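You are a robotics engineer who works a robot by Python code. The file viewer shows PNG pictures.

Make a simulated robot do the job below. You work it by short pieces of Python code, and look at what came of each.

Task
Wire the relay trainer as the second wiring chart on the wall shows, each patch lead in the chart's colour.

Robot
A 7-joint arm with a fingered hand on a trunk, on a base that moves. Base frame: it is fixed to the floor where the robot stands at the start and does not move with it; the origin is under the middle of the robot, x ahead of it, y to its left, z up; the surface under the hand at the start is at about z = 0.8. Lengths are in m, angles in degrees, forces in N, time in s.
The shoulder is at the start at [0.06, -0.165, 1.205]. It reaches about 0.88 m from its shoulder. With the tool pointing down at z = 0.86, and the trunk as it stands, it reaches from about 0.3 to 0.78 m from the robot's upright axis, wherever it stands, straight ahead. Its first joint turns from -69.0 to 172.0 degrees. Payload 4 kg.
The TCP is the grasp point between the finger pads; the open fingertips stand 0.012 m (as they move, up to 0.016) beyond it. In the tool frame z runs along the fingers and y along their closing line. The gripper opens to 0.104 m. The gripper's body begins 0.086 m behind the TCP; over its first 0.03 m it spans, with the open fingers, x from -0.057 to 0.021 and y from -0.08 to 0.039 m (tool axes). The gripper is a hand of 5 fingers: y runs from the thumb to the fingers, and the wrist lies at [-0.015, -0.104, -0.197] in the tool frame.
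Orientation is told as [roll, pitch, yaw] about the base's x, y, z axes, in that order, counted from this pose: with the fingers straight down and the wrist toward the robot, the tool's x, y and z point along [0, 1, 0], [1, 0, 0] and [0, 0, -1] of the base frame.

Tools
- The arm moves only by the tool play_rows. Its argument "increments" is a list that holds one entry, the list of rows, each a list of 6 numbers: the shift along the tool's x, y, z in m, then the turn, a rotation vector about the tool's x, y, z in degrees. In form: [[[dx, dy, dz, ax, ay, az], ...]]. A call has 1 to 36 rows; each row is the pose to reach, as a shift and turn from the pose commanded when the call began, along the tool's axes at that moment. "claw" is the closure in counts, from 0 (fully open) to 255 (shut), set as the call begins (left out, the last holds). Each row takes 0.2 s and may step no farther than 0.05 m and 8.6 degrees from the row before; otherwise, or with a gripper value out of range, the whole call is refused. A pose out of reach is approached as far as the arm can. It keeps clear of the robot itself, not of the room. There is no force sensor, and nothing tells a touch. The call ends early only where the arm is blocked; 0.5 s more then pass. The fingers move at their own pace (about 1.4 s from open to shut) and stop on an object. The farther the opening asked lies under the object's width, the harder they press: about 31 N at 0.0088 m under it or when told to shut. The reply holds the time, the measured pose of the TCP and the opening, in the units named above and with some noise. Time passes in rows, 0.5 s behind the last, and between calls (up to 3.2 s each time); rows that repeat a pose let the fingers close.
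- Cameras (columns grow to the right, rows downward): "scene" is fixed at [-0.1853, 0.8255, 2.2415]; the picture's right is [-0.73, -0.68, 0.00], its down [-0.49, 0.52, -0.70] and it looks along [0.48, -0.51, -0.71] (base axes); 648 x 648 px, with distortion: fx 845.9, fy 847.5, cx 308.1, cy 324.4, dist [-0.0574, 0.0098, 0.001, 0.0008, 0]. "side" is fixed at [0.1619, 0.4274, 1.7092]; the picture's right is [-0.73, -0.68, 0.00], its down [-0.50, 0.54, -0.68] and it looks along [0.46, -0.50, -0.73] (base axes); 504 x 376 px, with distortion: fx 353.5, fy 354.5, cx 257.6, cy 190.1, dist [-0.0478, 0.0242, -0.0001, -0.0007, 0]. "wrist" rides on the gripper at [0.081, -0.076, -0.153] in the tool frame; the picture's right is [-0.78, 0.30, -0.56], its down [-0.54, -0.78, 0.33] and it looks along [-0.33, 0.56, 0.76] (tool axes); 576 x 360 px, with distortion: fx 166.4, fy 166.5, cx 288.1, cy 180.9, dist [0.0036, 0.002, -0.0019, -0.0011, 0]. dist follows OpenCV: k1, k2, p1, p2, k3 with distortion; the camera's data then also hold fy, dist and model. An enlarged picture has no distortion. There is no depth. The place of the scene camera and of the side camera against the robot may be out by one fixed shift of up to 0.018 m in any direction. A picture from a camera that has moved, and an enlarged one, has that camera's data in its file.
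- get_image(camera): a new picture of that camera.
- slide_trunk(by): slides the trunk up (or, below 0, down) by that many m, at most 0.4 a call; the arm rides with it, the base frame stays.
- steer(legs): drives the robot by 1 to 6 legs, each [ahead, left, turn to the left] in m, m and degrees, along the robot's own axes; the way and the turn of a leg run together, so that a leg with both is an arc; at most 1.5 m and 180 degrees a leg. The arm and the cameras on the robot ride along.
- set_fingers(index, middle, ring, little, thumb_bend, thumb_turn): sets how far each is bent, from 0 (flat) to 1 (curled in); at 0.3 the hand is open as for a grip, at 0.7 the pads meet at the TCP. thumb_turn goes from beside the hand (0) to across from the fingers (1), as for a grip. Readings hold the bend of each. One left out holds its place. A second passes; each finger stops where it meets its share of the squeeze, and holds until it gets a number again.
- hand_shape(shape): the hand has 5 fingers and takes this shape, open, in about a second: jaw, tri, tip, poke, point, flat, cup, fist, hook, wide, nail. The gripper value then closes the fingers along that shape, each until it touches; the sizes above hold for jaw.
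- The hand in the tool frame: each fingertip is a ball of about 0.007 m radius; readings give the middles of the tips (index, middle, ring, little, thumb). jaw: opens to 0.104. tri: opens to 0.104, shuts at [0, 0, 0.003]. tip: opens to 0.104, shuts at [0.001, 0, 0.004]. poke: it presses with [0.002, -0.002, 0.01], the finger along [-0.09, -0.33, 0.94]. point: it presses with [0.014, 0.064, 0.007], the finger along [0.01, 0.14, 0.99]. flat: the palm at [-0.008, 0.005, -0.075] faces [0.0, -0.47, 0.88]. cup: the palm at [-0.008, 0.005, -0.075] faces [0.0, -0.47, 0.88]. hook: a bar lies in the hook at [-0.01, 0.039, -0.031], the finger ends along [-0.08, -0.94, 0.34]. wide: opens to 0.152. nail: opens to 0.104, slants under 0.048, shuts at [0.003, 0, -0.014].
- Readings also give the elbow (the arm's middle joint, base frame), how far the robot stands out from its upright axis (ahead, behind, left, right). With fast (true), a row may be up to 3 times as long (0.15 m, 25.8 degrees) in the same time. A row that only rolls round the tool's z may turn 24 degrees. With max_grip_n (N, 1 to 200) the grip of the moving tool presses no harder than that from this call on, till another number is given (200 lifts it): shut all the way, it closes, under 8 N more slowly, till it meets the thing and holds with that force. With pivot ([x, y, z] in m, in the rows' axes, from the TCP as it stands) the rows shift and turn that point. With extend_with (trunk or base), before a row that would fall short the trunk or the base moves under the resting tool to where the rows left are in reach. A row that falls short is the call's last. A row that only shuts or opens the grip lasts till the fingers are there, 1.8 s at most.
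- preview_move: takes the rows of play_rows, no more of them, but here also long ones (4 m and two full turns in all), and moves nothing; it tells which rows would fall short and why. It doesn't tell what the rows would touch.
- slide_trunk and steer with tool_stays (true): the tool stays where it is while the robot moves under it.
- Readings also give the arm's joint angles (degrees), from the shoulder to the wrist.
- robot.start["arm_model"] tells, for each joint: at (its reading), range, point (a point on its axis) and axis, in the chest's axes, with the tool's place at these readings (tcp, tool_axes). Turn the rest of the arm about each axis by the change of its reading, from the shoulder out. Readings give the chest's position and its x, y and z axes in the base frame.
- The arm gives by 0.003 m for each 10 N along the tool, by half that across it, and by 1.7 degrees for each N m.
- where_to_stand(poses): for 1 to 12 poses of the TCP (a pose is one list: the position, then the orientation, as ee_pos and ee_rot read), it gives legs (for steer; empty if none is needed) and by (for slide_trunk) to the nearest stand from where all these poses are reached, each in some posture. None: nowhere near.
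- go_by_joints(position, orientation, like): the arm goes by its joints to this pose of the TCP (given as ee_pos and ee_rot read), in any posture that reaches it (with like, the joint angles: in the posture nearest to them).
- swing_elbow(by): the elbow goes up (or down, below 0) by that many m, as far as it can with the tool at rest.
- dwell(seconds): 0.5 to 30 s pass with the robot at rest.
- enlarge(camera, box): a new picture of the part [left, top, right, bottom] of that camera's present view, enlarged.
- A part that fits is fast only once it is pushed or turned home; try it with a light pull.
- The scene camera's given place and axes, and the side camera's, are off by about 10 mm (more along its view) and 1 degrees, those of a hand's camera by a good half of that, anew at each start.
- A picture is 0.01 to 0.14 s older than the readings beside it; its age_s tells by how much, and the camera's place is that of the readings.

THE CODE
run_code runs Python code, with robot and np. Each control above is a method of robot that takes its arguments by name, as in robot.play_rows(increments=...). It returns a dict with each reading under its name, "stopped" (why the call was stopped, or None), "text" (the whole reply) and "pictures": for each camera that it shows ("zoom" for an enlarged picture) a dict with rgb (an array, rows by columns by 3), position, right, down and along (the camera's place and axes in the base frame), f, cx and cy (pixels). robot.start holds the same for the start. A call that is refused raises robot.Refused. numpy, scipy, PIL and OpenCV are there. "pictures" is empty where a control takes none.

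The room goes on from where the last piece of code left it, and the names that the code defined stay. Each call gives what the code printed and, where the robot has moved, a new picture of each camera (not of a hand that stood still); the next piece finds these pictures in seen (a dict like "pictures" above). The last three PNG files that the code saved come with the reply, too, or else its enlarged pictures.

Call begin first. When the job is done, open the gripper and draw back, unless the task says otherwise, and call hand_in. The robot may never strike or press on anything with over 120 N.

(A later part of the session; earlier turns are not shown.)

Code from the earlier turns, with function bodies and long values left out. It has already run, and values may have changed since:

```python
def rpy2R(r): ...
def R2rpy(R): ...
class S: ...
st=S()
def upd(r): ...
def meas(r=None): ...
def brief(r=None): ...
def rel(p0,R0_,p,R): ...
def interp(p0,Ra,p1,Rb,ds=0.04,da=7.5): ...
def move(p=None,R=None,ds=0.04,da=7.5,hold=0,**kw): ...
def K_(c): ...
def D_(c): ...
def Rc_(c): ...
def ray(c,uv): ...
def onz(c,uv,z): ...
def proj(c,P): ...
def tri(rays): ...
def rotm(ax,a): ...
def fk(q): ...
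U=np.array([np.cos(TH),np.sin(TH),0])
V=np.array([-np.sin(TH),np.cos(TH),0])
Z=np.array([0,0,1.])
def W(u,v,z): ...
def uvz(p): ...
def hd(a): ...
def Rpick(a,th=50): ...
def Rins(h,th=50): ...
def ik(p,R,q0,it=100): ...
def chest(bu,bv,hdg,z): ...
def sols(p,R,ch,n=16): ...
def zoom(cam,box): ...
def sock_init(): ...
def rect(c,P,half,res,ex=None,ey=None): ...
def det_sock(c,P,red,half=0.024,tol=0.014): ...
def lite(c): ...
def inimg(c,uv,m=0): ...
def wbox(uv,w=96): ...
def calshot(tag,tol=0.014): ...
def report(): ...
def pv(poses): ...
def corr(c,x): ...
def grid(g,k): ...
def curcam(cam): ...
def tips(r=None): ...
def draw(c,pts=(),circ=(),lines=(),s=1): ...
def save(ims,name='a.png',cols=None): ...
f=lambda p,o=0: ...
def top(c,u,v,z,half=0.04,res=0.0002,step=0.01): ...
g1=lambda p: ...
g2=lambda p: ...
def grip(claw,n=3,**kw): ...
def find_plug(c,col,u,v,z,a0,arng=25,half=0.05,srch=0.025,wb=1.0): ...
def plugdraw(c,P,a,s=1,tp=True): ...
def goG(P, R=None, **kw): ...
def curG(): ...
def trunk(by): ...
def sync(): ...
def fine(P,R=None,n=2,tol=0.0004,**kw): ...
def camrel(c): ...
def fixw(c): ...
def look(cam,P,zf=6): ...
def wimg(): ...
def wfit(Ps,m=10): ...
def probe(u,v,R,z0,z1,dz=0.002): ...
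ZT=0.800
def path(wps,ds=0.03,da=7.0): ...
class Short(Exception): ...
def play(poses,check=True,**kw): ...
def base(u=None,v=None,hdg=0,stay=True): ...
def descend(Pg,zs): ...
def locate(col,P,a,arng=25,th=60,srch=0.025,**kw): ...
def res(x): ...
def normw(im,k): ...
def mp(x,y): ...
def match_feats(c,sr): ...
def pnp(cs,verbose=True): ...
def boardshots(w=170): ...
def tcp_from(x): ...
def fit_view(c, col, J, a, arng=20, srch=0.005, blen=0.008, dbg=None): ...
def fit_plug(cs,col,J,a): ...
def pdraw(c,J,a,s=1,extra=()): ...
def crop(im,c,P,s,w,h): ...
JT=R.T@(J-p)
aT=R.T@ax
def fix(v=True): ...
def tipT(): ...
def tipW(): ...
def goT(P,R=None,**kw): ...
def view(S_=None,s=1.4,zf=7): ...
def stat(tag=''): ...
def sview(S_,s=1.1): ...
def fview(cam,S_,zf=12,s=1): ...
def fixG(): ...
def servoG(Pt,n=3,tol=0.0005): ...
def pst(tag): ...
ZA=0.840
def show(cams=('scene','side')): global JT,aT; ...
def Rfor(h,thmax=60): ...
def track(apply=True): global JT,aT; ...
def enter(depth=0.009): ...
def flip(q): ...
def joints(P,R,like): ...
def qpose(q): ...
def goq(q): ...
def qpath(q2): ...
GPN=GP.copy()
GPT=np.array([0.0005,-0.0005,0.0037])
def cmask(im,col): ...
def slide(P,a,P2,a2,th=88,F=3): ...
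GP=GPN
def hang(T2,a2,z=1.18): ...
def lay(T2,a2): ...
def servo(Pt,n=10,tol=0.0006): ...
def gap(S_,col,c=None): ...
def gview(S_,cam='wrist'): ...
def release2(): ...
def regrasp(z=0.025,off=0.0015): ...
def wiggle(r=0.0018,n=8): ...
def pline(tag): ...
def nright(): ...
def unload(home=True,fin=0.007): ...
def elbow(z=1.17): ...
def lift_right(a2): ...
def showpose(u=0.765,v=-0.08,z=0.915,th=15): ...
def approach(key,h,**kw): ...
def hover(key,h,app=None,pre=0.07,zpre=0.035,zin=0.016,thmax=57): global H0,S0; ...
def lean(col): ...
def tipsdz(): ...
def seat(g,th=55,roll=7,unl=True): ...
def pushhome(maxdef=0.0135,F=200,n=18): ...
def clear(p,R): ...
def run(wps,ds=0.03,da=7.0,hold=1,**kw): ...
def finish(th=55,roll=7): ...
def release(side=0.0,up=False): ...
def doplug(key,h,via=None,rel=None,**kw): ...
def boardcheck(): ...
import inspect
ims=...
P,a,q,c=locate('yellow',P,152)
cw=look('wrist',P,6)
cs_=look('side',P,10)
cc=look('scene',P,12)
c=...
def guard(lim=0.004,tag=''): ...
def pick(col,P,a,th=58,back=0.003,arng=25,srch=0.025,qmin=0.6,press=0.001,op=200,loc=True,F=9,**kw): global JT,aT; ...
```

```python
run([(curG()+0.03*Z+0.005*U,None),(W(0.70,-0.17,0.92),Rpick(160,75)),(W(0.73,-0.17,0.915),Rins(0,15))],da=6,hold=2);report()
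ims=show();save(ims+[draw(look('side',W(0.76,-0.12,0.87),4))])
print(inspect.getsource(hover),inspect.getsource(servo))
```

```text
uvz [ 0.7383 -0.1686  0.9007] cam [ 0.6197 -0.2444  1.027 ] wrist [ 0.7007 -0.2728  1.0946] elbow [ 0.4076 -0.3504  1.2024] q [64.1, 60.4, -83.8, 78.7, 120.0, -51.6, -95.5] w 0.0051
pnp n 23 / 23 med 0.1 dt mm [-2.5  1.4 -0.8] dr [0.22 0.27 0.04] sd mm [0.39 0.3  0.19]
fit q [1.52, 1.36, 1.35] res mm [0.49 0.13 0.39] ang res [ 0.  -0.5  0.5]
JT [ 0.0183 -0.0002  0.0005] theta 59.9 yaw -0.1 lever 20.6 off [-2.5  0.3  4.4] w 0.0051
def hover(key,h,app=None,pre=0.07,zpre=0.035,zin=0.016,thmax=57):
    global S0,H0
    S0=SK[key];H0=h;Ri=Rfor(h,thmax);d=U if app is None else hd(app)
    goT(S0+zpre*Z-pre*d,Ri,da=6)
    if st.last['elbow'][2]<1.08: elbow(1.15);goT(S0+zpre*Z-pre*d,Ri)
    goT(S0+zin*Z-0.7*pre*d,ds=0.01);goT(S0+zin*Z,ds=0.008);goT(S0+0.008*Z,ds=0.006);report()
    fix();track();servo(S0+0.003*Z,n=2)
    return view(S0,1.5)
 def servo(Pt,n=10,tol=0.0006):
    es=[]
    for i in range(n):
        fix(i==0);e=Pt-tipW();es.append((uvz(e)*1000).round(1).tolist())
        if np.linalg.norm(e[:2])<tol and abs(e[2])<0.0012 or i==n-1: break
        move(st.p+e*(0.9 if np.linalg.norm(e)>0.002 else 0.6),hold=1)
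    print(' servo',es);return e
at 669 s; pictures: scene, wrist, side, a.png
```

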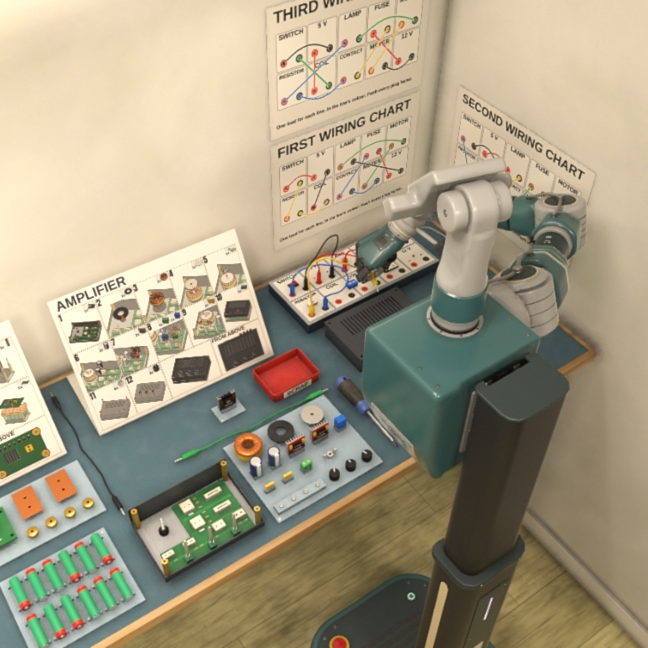

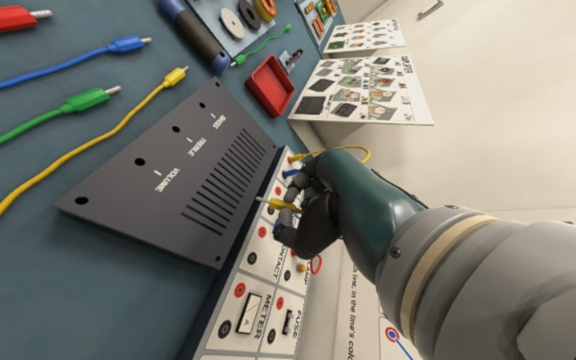

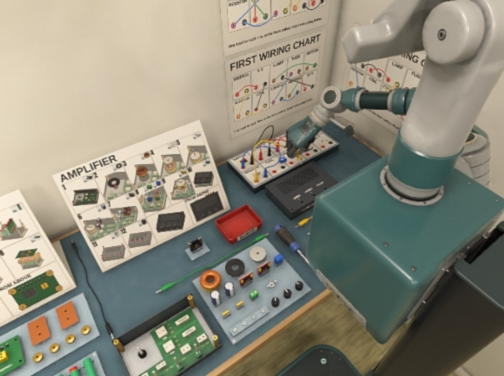

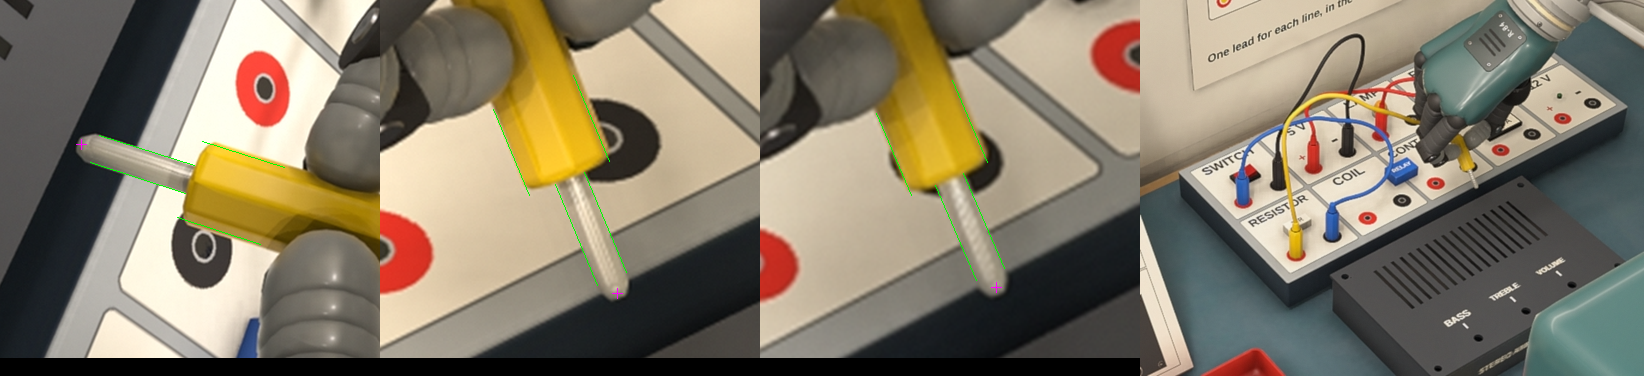

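```python
home=doplug('F2',22,via=(0.73,-0.13,0.905),pre=0.04,zpre=0.03,thmax=58);print(home)
```

```text
uvz [ 0.7848 -0.1009  0.876 ] cam [ 0.6527 -0.2357  0.8868] wrist [ 0.6752 -0.2574  0.9915] elbow [ 0.3756 -0.3125  1.0936] q [32.6, 49.5, -48.7, 72.5, 131.0, -46.3, -159.3] w 0.0047
pnp n 17 / 17 med 0.17 dt mm [-3.2  1.3 -0.2] dr [0.22 0.22 0.08] sd mm [0.17 0.18 0.1 ]
track q 1.45 pitch,yaw [-0.5 -0.1] ty,tn,slip mm [ 0.1 -0.1  0.3]
pnp n 17 / 17 med 0.15 dt mm [-3.2  1.3 -0.2] dr [0.22 0.22 0.09] sd mm [0.17 0.18 0.1 ]
 servo [[-3.6, -0.7, -4.4], [0.6, -0.1, 0.3]]
pnp n 14 / 14 med 0.25 dt mm [-3.5  2.1  0.3] dr [0.24 0.17 0.11] sd mm [0.18 0.2  0.12]
 servo [[0.6, -0.1, -0.7]]
entered: gap 10.8 G-S [-5.5 -2.9 29.4] cmd-meas [-1.3  0.5 -1.7] 0.0049
 at detent: gap 6.6 True lever 17.7 defl -2.3
 regrasp [[0.2, 1.5, 1.1], [0.2, 0.9, 1.0], [0.4, -0.1, 0.9]]
 push gap/Gz/defl 6.9/27.6/-1.1 6.6/27.0/-1.5 6.6/26.7/-4.2 6.5/25.7/-5.3 6.1/24.3/-8.0 6.0/23.4/-9.3 5.8/22.6/-10.7 w 3.8/20.4/-8.9 1.2/17.3/-6.6 G-S [-2.7 -0.8 17.3] w 0.0011
home True tips dz 3.0
True
at 696 s; pictures: scene, wrist, side, a.png
```

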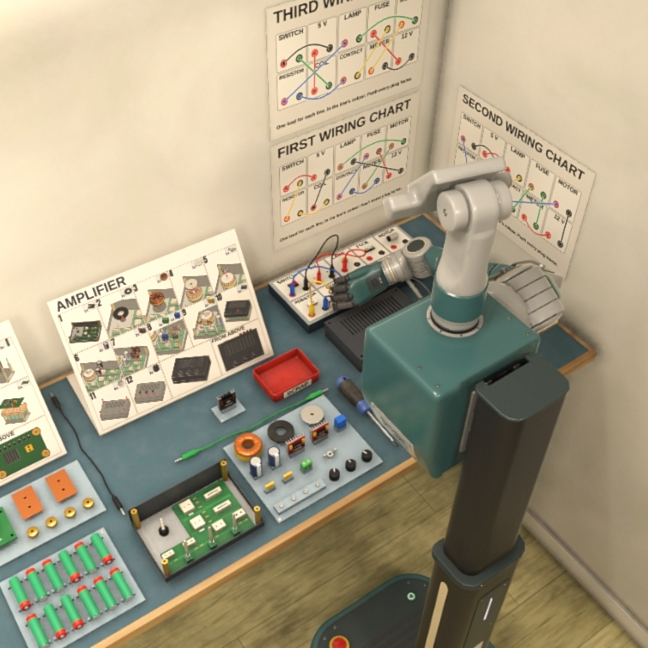

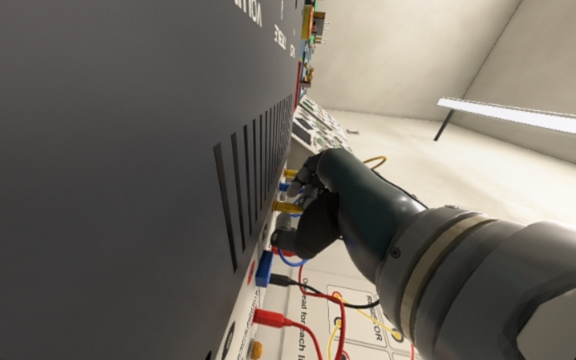

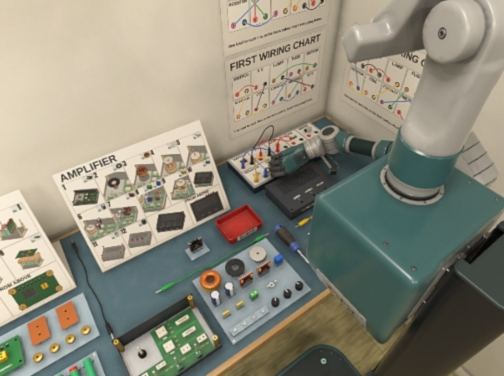

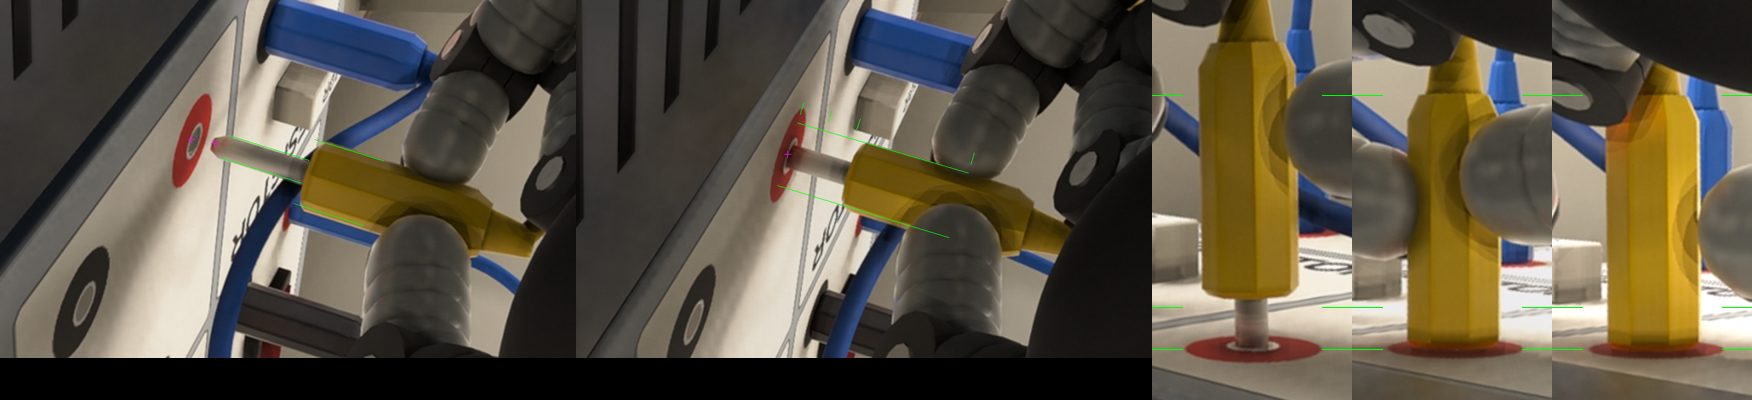

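```python
release()
run([(W(0.66,-0.13,0.96),Rpick(130,70)),(W(0.56,-0.12,0.95),Rpick(100,65))],hold=2);report()
c=wimg()
save([top(c,0.53,-0.18,0.805,(0.26,0.13),0.0005,0.02),draw(look('side',W(0.78,-0.14,0.86),4))])
```

```text
uvz [ 0.5609 -0.1159  0.9379] cam [ 0.4838 -0.1197  1.1105] wrist [ 0.4742 -0.2286  1.1101] elbow [ 0.2549 -0.4045  1.2655] q [30.3, 89.3, -66.3, 126.9, 55.7, -19.2, 50.3] w 0.0209
at 703 s; pictures: scene, wrist, side, a.png
```

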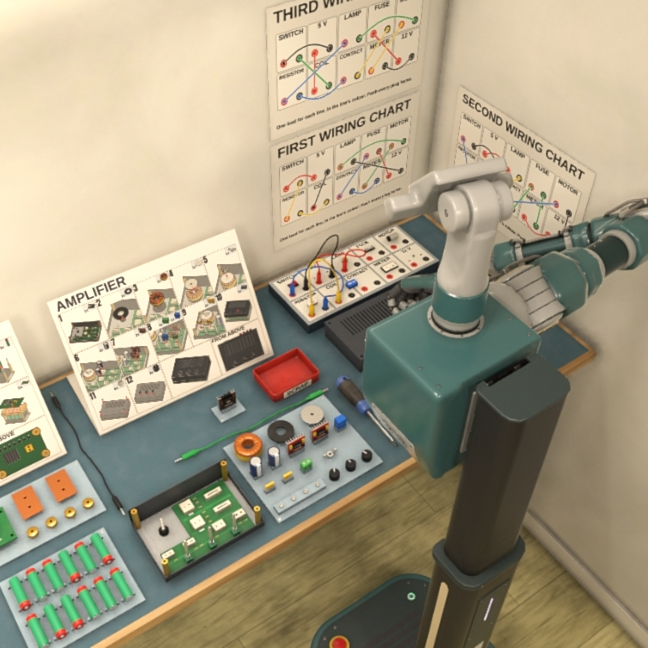

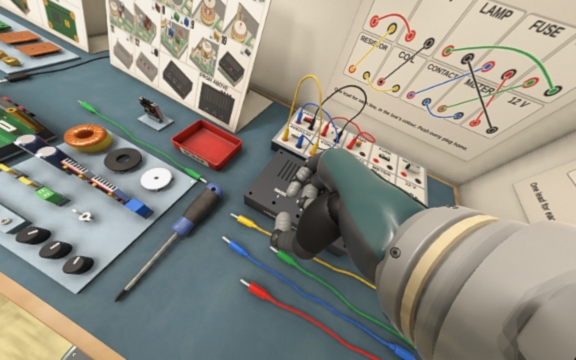

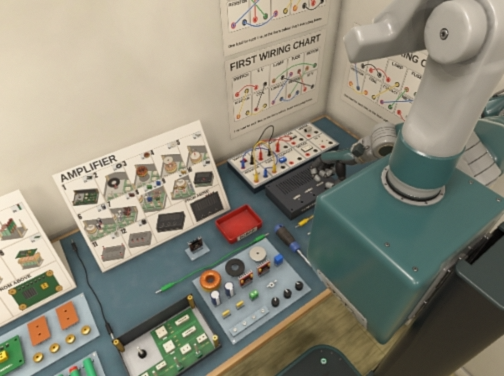

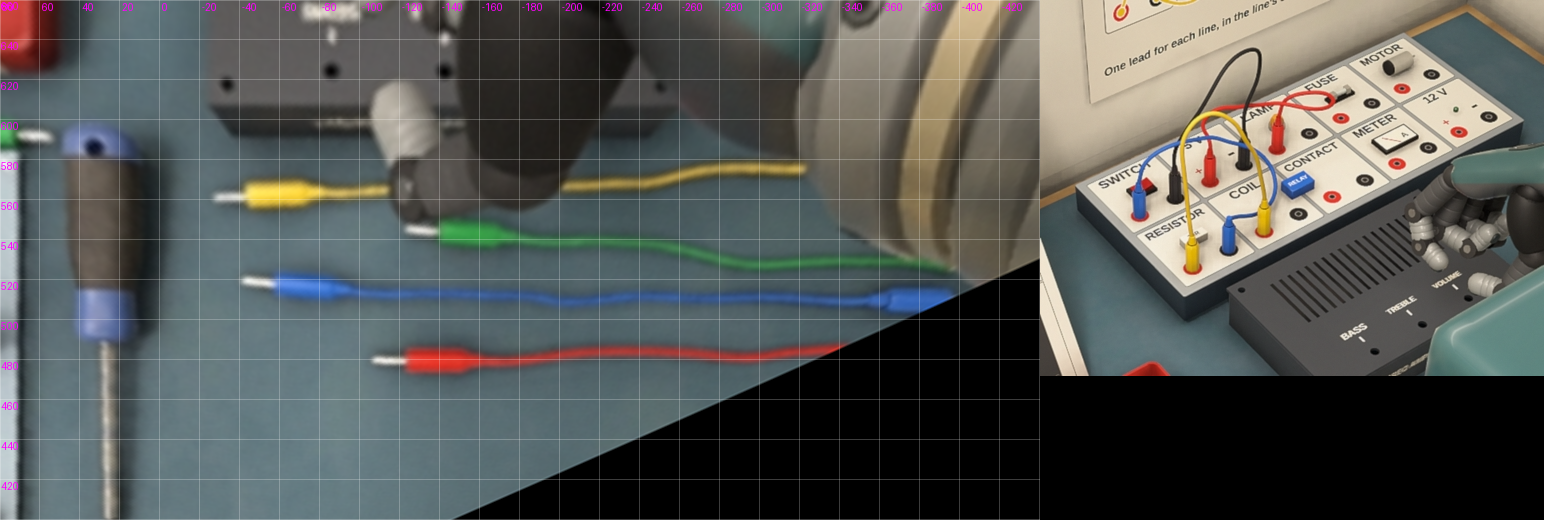

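```python
run([(W(0.56,-0.2,0.97),Rpick(50,65)),(W(0.57,-0.28,0.95),Rpick(0,65))],hold=2);report()
c=wimg()
save([top(c,0.56,-0.36,0.805,(0.17,0.13),0.0005,0.02),c['rgb']])
```

```text
uvz [ 0.5735 -0.2803  0.9369] cam [ 0.5815 -0.2052  1.1102] wrist [ 0.4759 -0.1774  1.1093] elbow [ 0.2888 -0.3979  1.2353] q [39.9, 82.2, -75.0, 130.9, 21.9, -89.9, 159.6] w 0.0209
at 707 s; pictures: scene, wrist, side, a.png
```

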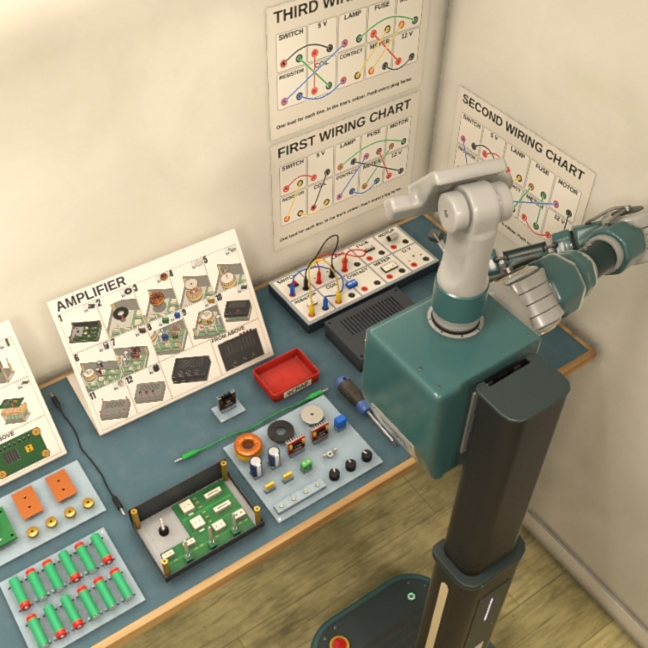

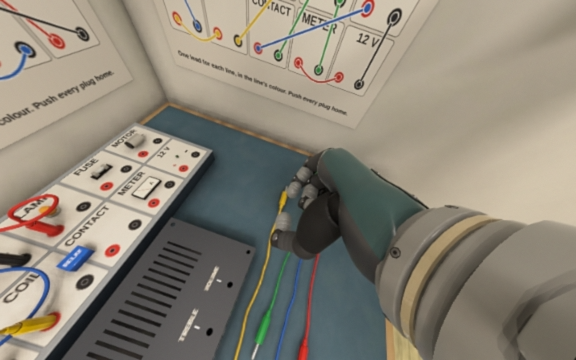

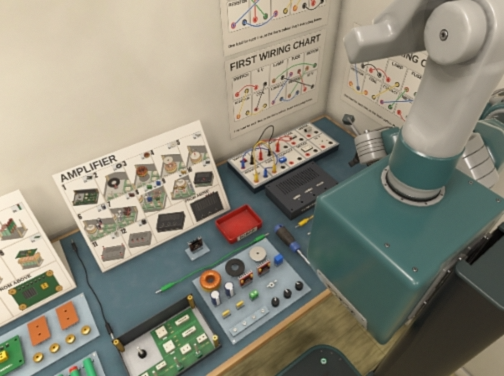

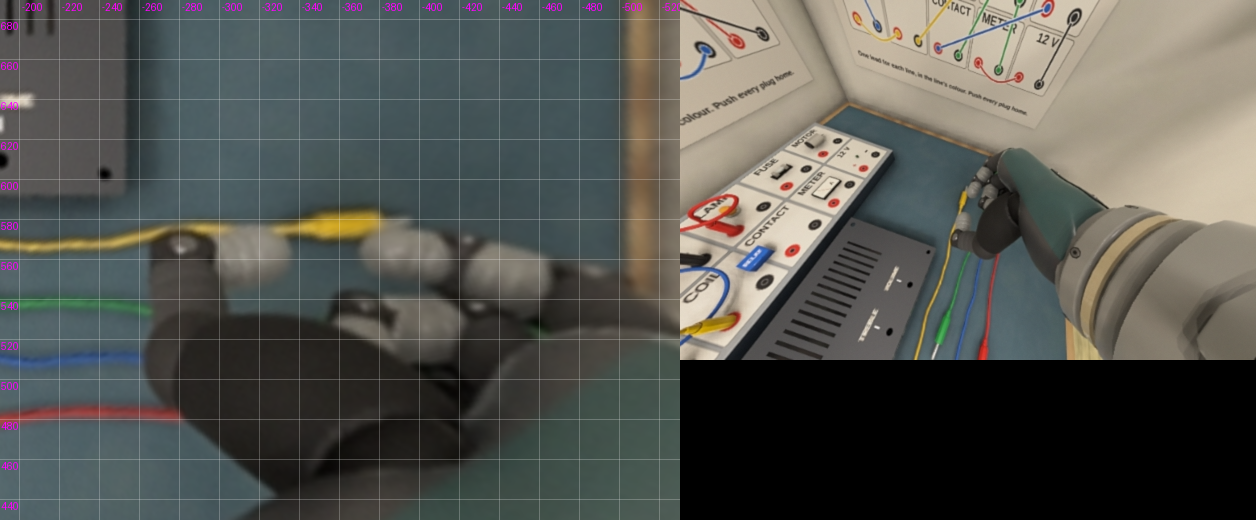

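```python
ch=draw(look('wrist',W(0.70,-0.53,1.0),2))
run([(W(0.56,-0.2,0.97),Rpick(50,65)),(W(0.55,-0.1,0.95),Rpick(90,70))],hold=1)
base(0.11,0.10,stay=False);elbow(1.2)
P,a,q,c=locate('blue',W(0.516,-0.072,ZT+0.005),88,th=70)
im0=plugdraw(c,P,a)
move(st.p+0.02*Z);upd(robot.hand_shape(shape='tip'));grip(212,4);GP=GPT
run([(P+0.05*Z,Rpick(a,88))],hold=2);report()
print(st.last['fingertips'],st.last['grip_width'])
save([ch,im0,draw(look('wrist',P,3)),draw(look('side',P,5))],cols=2)
```

```text
base [0.1064 0.1007] 0.0 None chest z 1.2818
plug [ 0.5189 -0.0736  0.805 ] 84.5 0.97
uvz [ 0.5215 -0.0743  0.86  ] cam [0.4525 0.0075 1.0159] wrist [ 0.4151 -0.087   1.0559] elbow [ 0.2284 -0.3457  1.0729] q [14.2, 58.0, -47.4, 129.7, 13.9, -72.0, 69.3] w 0.015
[[0.0019, 0.0149, 0.0036], [-0.0083, -0.0037, -0.0463], [-0.0247, -0.0078, -0.0548], [-0.0361, -0.008, -0.062], [-0.0004, -0.0171, 0.0027]] 0.015
at 722 s; pictures: scene, wrist, side, a.png
```

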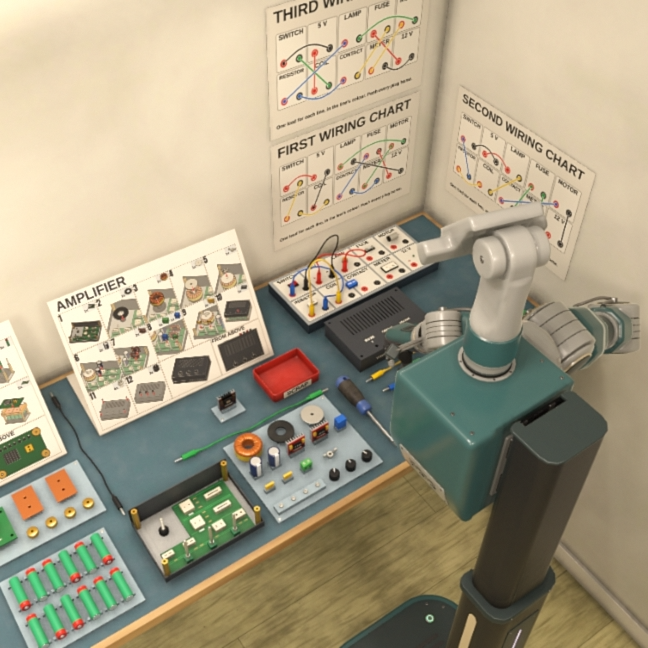

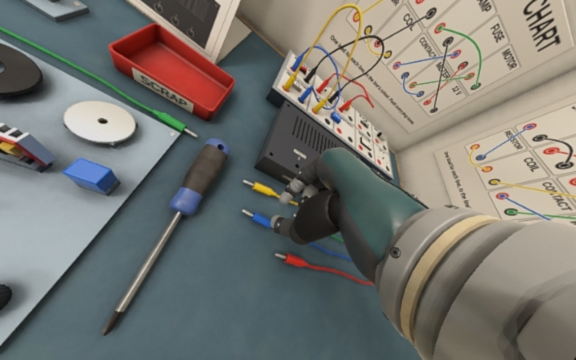

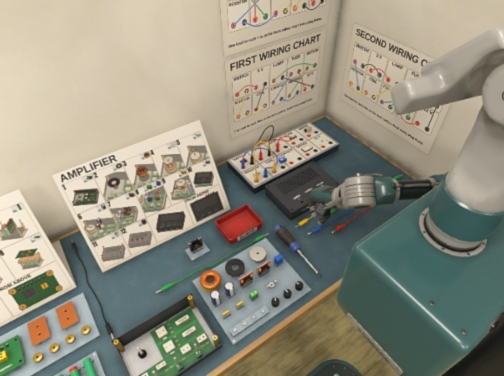

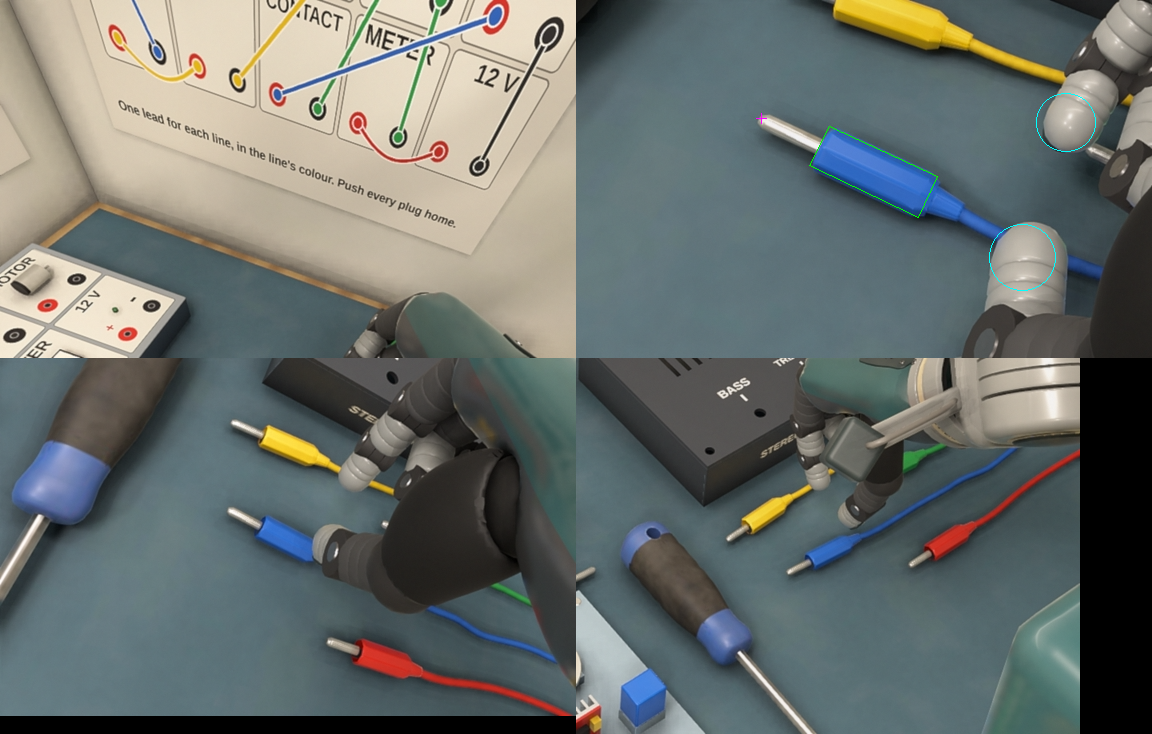

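```python
im=slide(P,a,W(0.470,-0.058,ZT+0.005),96)
run([(W(0.53,-0.085,0.86),Rpick(90,80))],hold=2)
c=look('wrist',W(0.562,-0.058,0.805),4);Py,ay,q=find_plug(c,'yellow',0.562,-0.058,0.805,90,15);print(uvz(Py),ay,q)
save([im,plugdraw(c,Py,ay),draw(look('side',W(0.52,-0.07,0.81),5))])
```

```text
0.009 [ 0.5184 -0.0725  0.8094]
[ 0.5641 -0.0606  0.805 ] 92.0 0.9014899
at 733 s; pictures: scene, wrist, side, a.png
```

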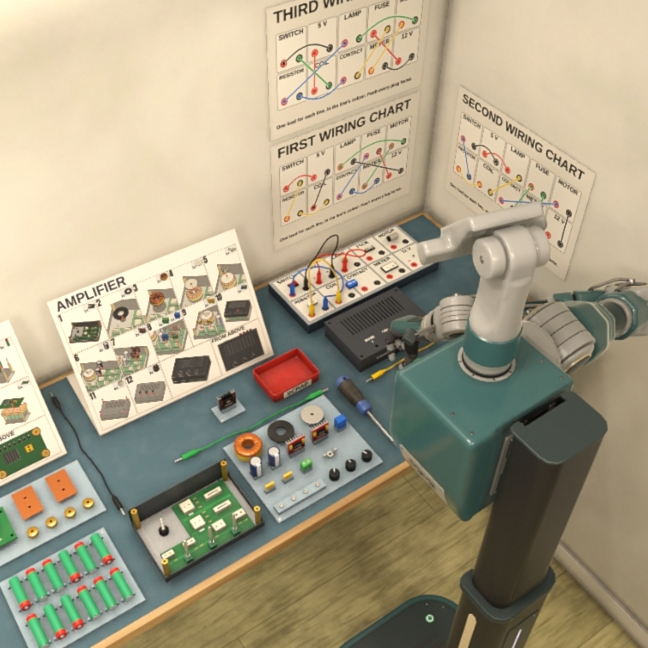

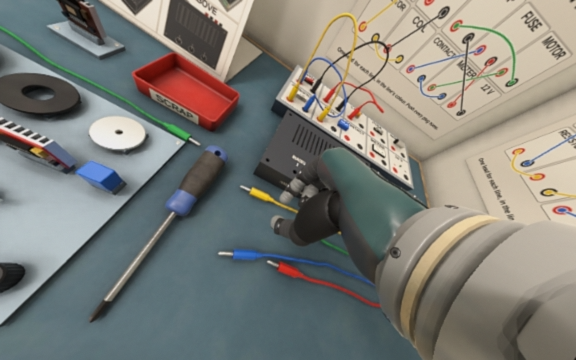

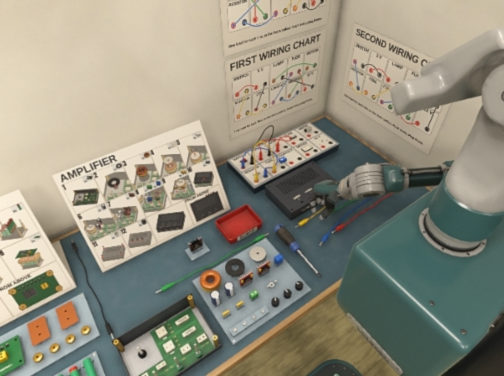

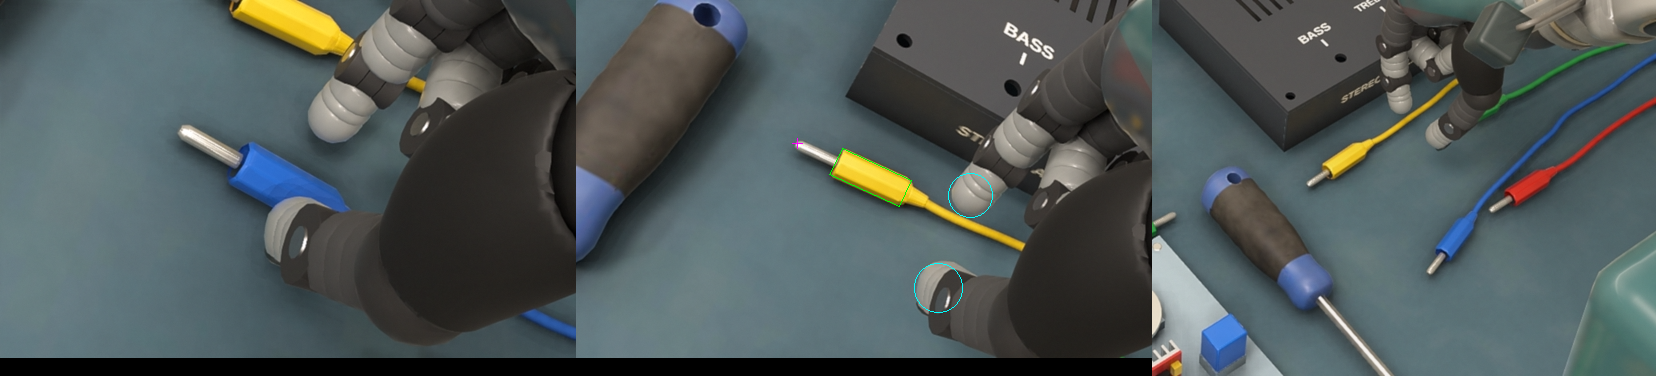

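```python
grip(236,3);print(st.last['fingertips'])
run([(W(0.55,-0.07,0.89),Rpick(45,80)),(W(0.575,-0.061,0.875),Rpick(3,80))],hold=2);report()
c=look('wrist',Py,4);Py2,ay,q=find_plug(c,'yellow',*uvz(Py),90,15,srch=0.01);print(uvz(Py2),ay,q)
save([plugdraw(c,Py2,ay),top(c,0.57,-0.06,0.84,(0.05,0.05),0.00025,0.01),draw(look('side',W(0.57,-0.07,0.83),5))])
```

```text
[[0.001, 0.0114, 0.0042], [-0.0082, -0.0032, -0.0472], [-0.0254, -0.0066, -0.0561], [-0.0355, -0.0077, -0.0626], [-0.0001, -0.0117, 0.0033]]
uvz [ 0.5724 -0.0587  0.8783] cam [0.622  0.0204 1.0427] wrist [0.5185 0.0429 1.0697] elbow [ 0.2452 -0.0494  0.925 ] q [10.0, -2.2, -17.9, 110.4, -42.0, -115.2, 88.0] w 0.0083
[ 0.5623 -0.0603  0.805 ] 94.5 0.90199214
at 737 s; pictures: scene, wrist, side, a.png
```

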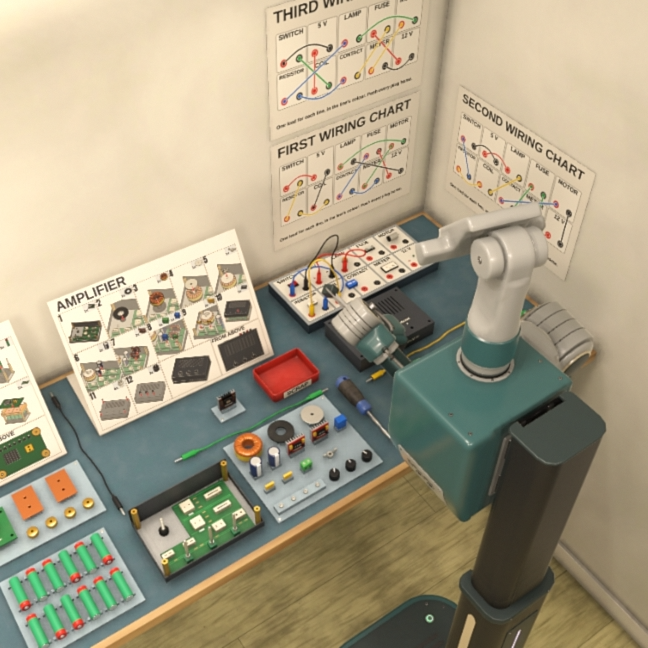

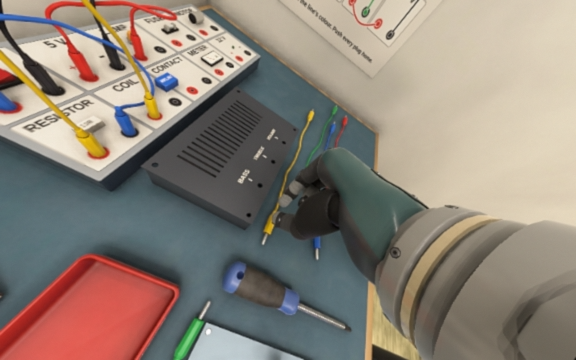

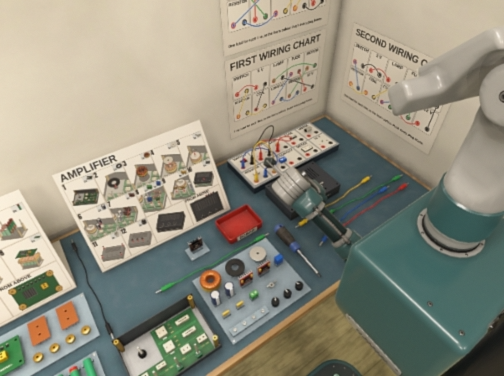

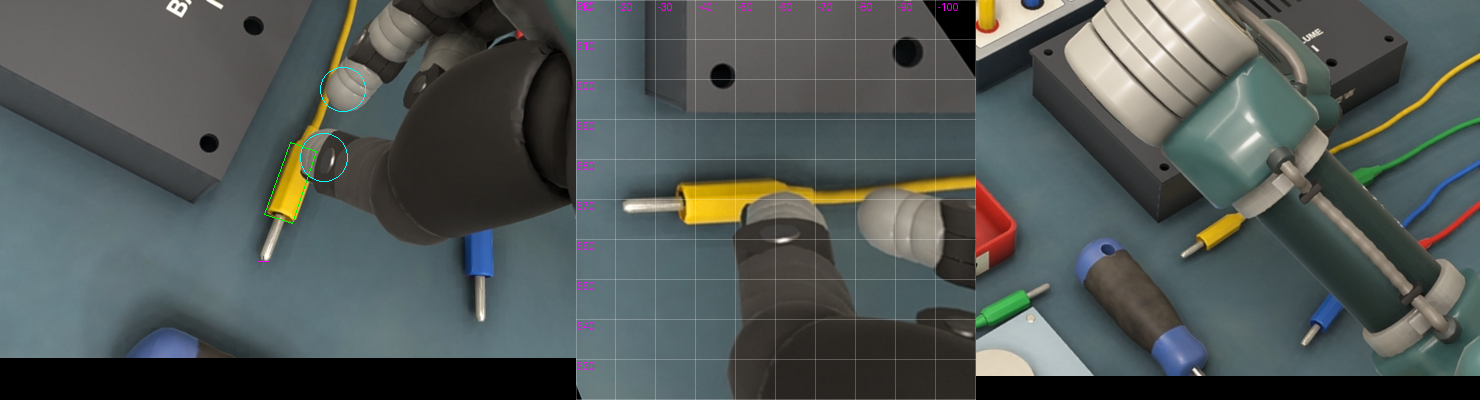

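```python
elbow(1.17);report()
print(pv(path([(W(0.580,-0.061,0.81),Rpick(5,80)),(W(0.53,-0.061,0.81),Rpick(5,80))],0.02,5)))
```

```text
uvz [ 0.5725 -0.0582  0.8784] cam [0.6217 0.0209 1.0429] wrist [0.5181 0.0432 1.0697] elbow [ 0.2452 -0.0494  0.925 ] q [10.0, -2.2, -18.0, 110.4, -42.0, -115.2, 88.1] w 0.0083
every row is in reach
fingertips at the last pose, as now bent (base frame): [[0.504, -0.182, 0.81], [0.487, -0.166, 0.859], [0.471, -0.16, 0.865], [0.459, -0.157, 0.869], [0.506, -0.159, 0.811]]
at 738 s; pictures: scene, wrist, side
```

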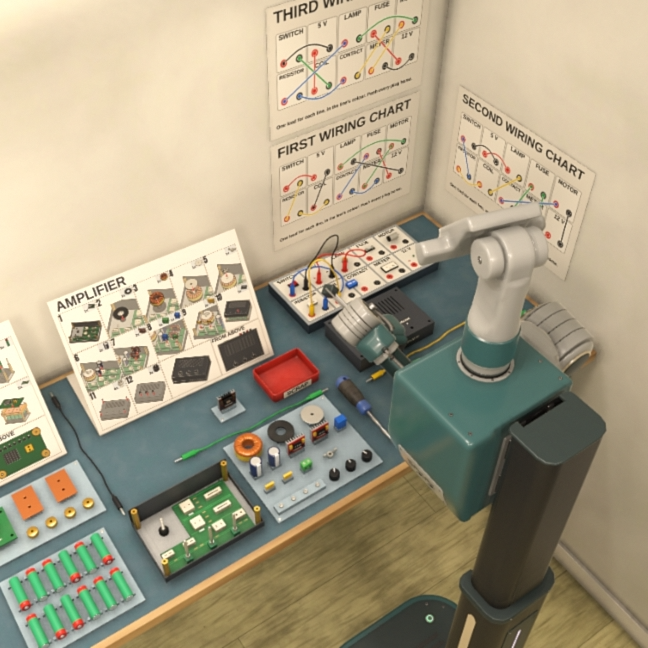

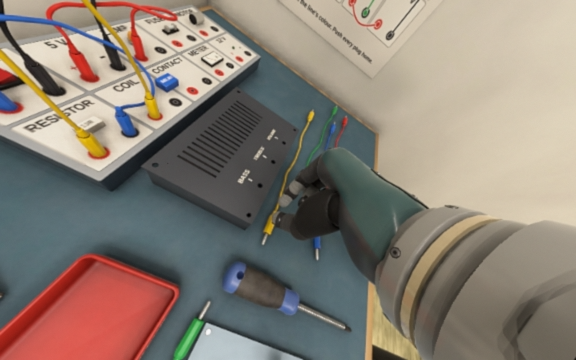

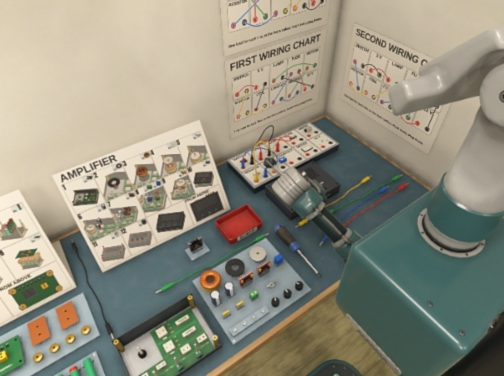

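```python
Rp=Rpick(3,78)
run([(W(0.577,-0.061,0.85),Rp)],ds=0.01);fine(W(0.578,-0.061,0.83),Rp,n=1);report();guard(0.003)
im1=draw(look('wrist',W(0.575,-0.06,0.81),5))
move(st.p+W(0.579,-0.061,0.810)-curG(),ds=0.005,hold=1);guard(0.003);report()
im2=draw(look('wrist',W(0.575,-0.06,0.81),5))
run([(curG()-0.038*U+0.004*V,None)],ds=0.005);report()
im3=draw(look('wrist',W(0.535,-0.06,0.81),5))
move(st.p+0.004*U+0.04*Z,ds=0.01)
save([im1,im2,im3])
```

```text
uvz [ 0.576  -0.0618  0.8339] cam [0.6198 0.017  1.0001] wrist [0.5155 0.0394 1.0235] elbow [ 0.2258 -0.0547  0.9204] q [6.5, -1.1, -17.7, 105.9, -39.8, -107.1, 94.7] w 0.0083
uvz [ 0.5791 -0.0616  0.8128] cam [0.6229 0.0172 0.979 ] wrist [0.5185 0.0397 1.0024] elbow [ 0.221  -0.0512  0.9218] q [5.9, -1.2, -17.3, 102.7, -39.5, -103.9, 96.8] w 0.0083
uvz [ 0.5402 -0.0578  0.8139] cam [0.5837 0.0209 0.9802] wrist [0.4794 0.0433 1.0034] elbow [ 0.1866 -0.0587  0.9172] q [0.1, -0.2, -19.4, 109.2, -40.6, -105.5, 97.8] w 0.0083
at 745 s; pictures: scene, wrist, side, a.png
```

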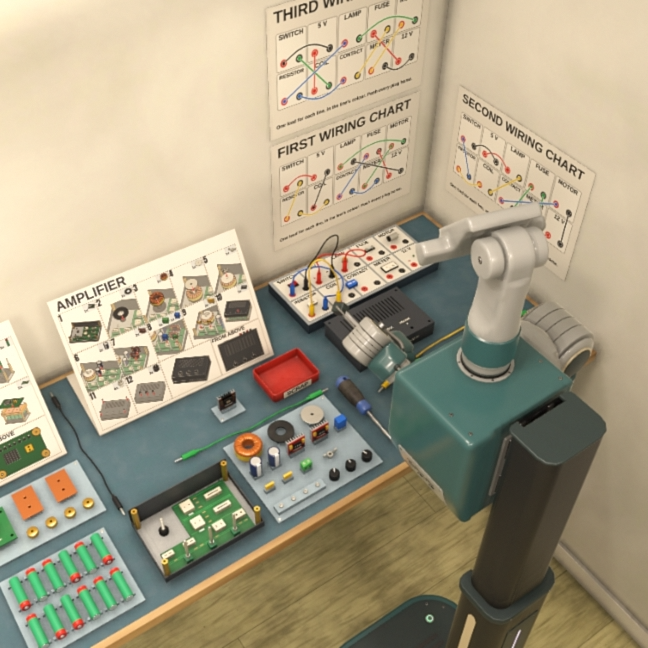

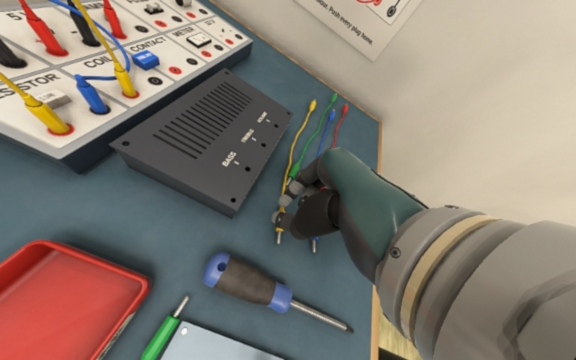

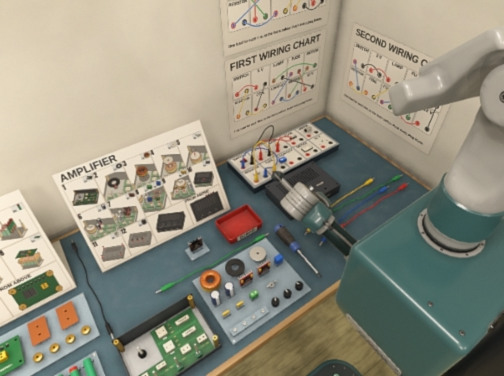

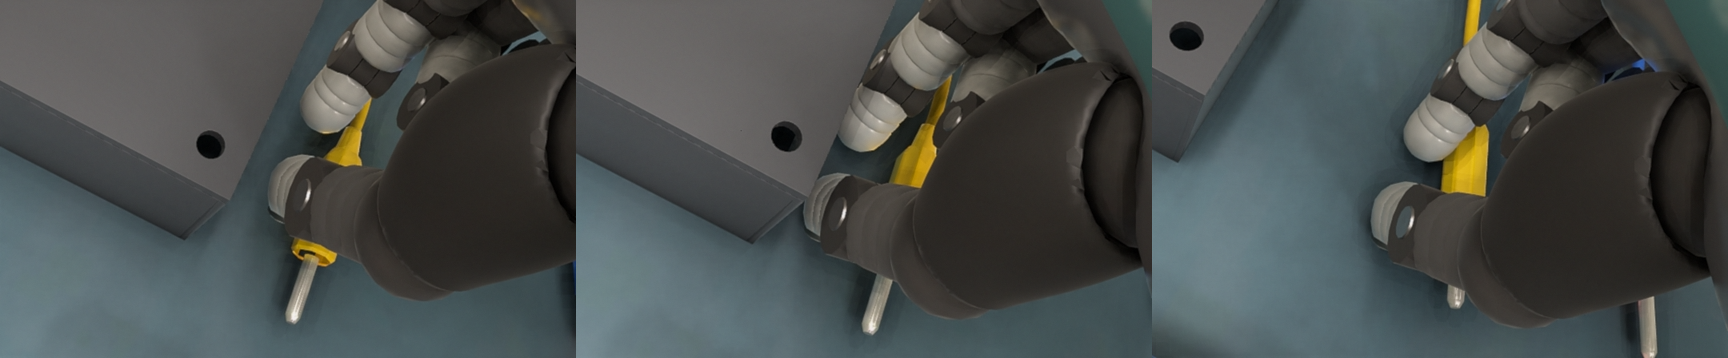

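```python
run([(W(0.54,-0.08,0.89),Rpick(50,75)),(W(0.53,-0.10,0.88),Rpick(100,62))],hold=1);elbow(1.17);report()
upd(robot.hand_shape(shape='nail'));GP=GPN;grip(200,3)
c=look('wrist',W(0.53,-0.06,0.805),3);Py,ay,q=find_plug(c,'yellow',0.53,-0.06,0.805,100,25);print(uvz(Py),ay,q)
save([plugdraw(c,Py,ay),draw(look('side',W(0.52,-0.09,0.81),5))])
```

```text
uvz [ 0.5315 -0.1009  0.884 ] cam [ 0.4565 -0.115   1.057 ] wrist [ 0.448  -0.2237  1.0507] elbow [ 0.1988 -0.3907  1.1639] q [9.3, 75.6, -39.7, 117.1, 68.9, -26.4, 32.4] w 0.0083
[ 0.5324 -0.0624  0.805 ] 106.0 0.9809173
at 753 s; pictures: scene, wrist, side, a.png
```

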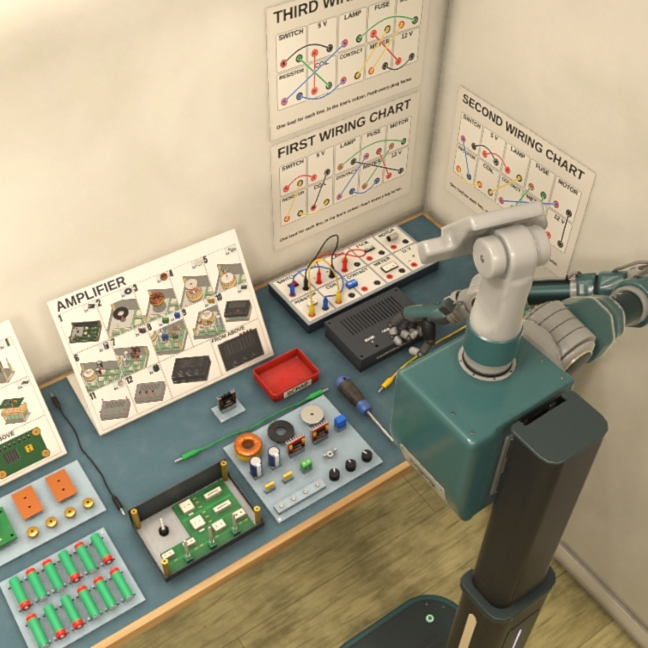

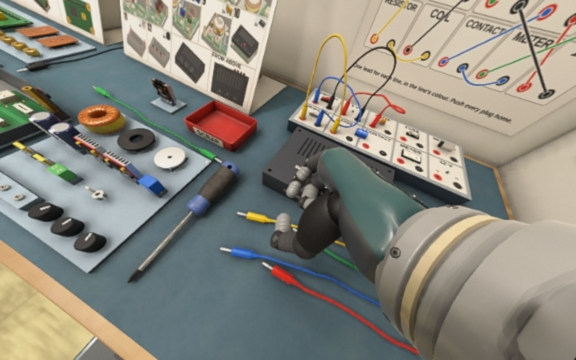

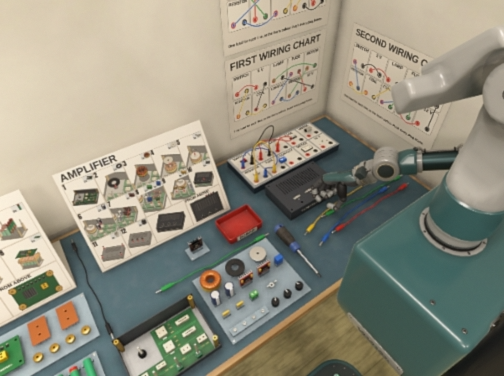

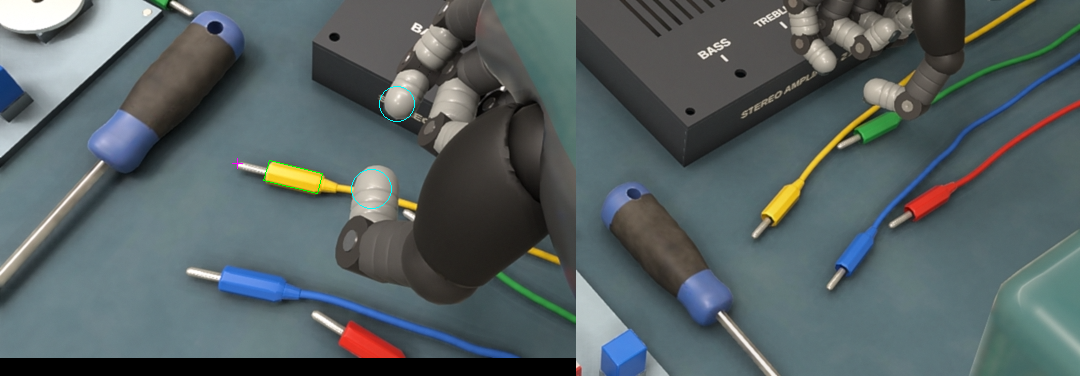

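```python
src=inspect.getsource(pick).replace("F=9,**kw)","F=9,dyaw=0,**kw)").replace("Rp=Rpick(a,th);Pg","Rp=Rpick(a+dyaw,th);Pg")
PICKSRC=src;exec(src)
try:
    ok=pick('yellow',Py,106,back=0.004,press=0.0,dyaw=-9);print(ok)
finally: save(st.ims,cols=2)
```

```text
plug [ 0.5325 -0.0623  0.805 ] 105.0 0.97
relook [ 0.0009 -0.0026  0.    ] 107.5 0.95
down: tips over axis [2.0649 3.2614]
widths 0.006 0.0049 0.0048
True
at 762 s; pictures: scene, wrist, side, a.png
```

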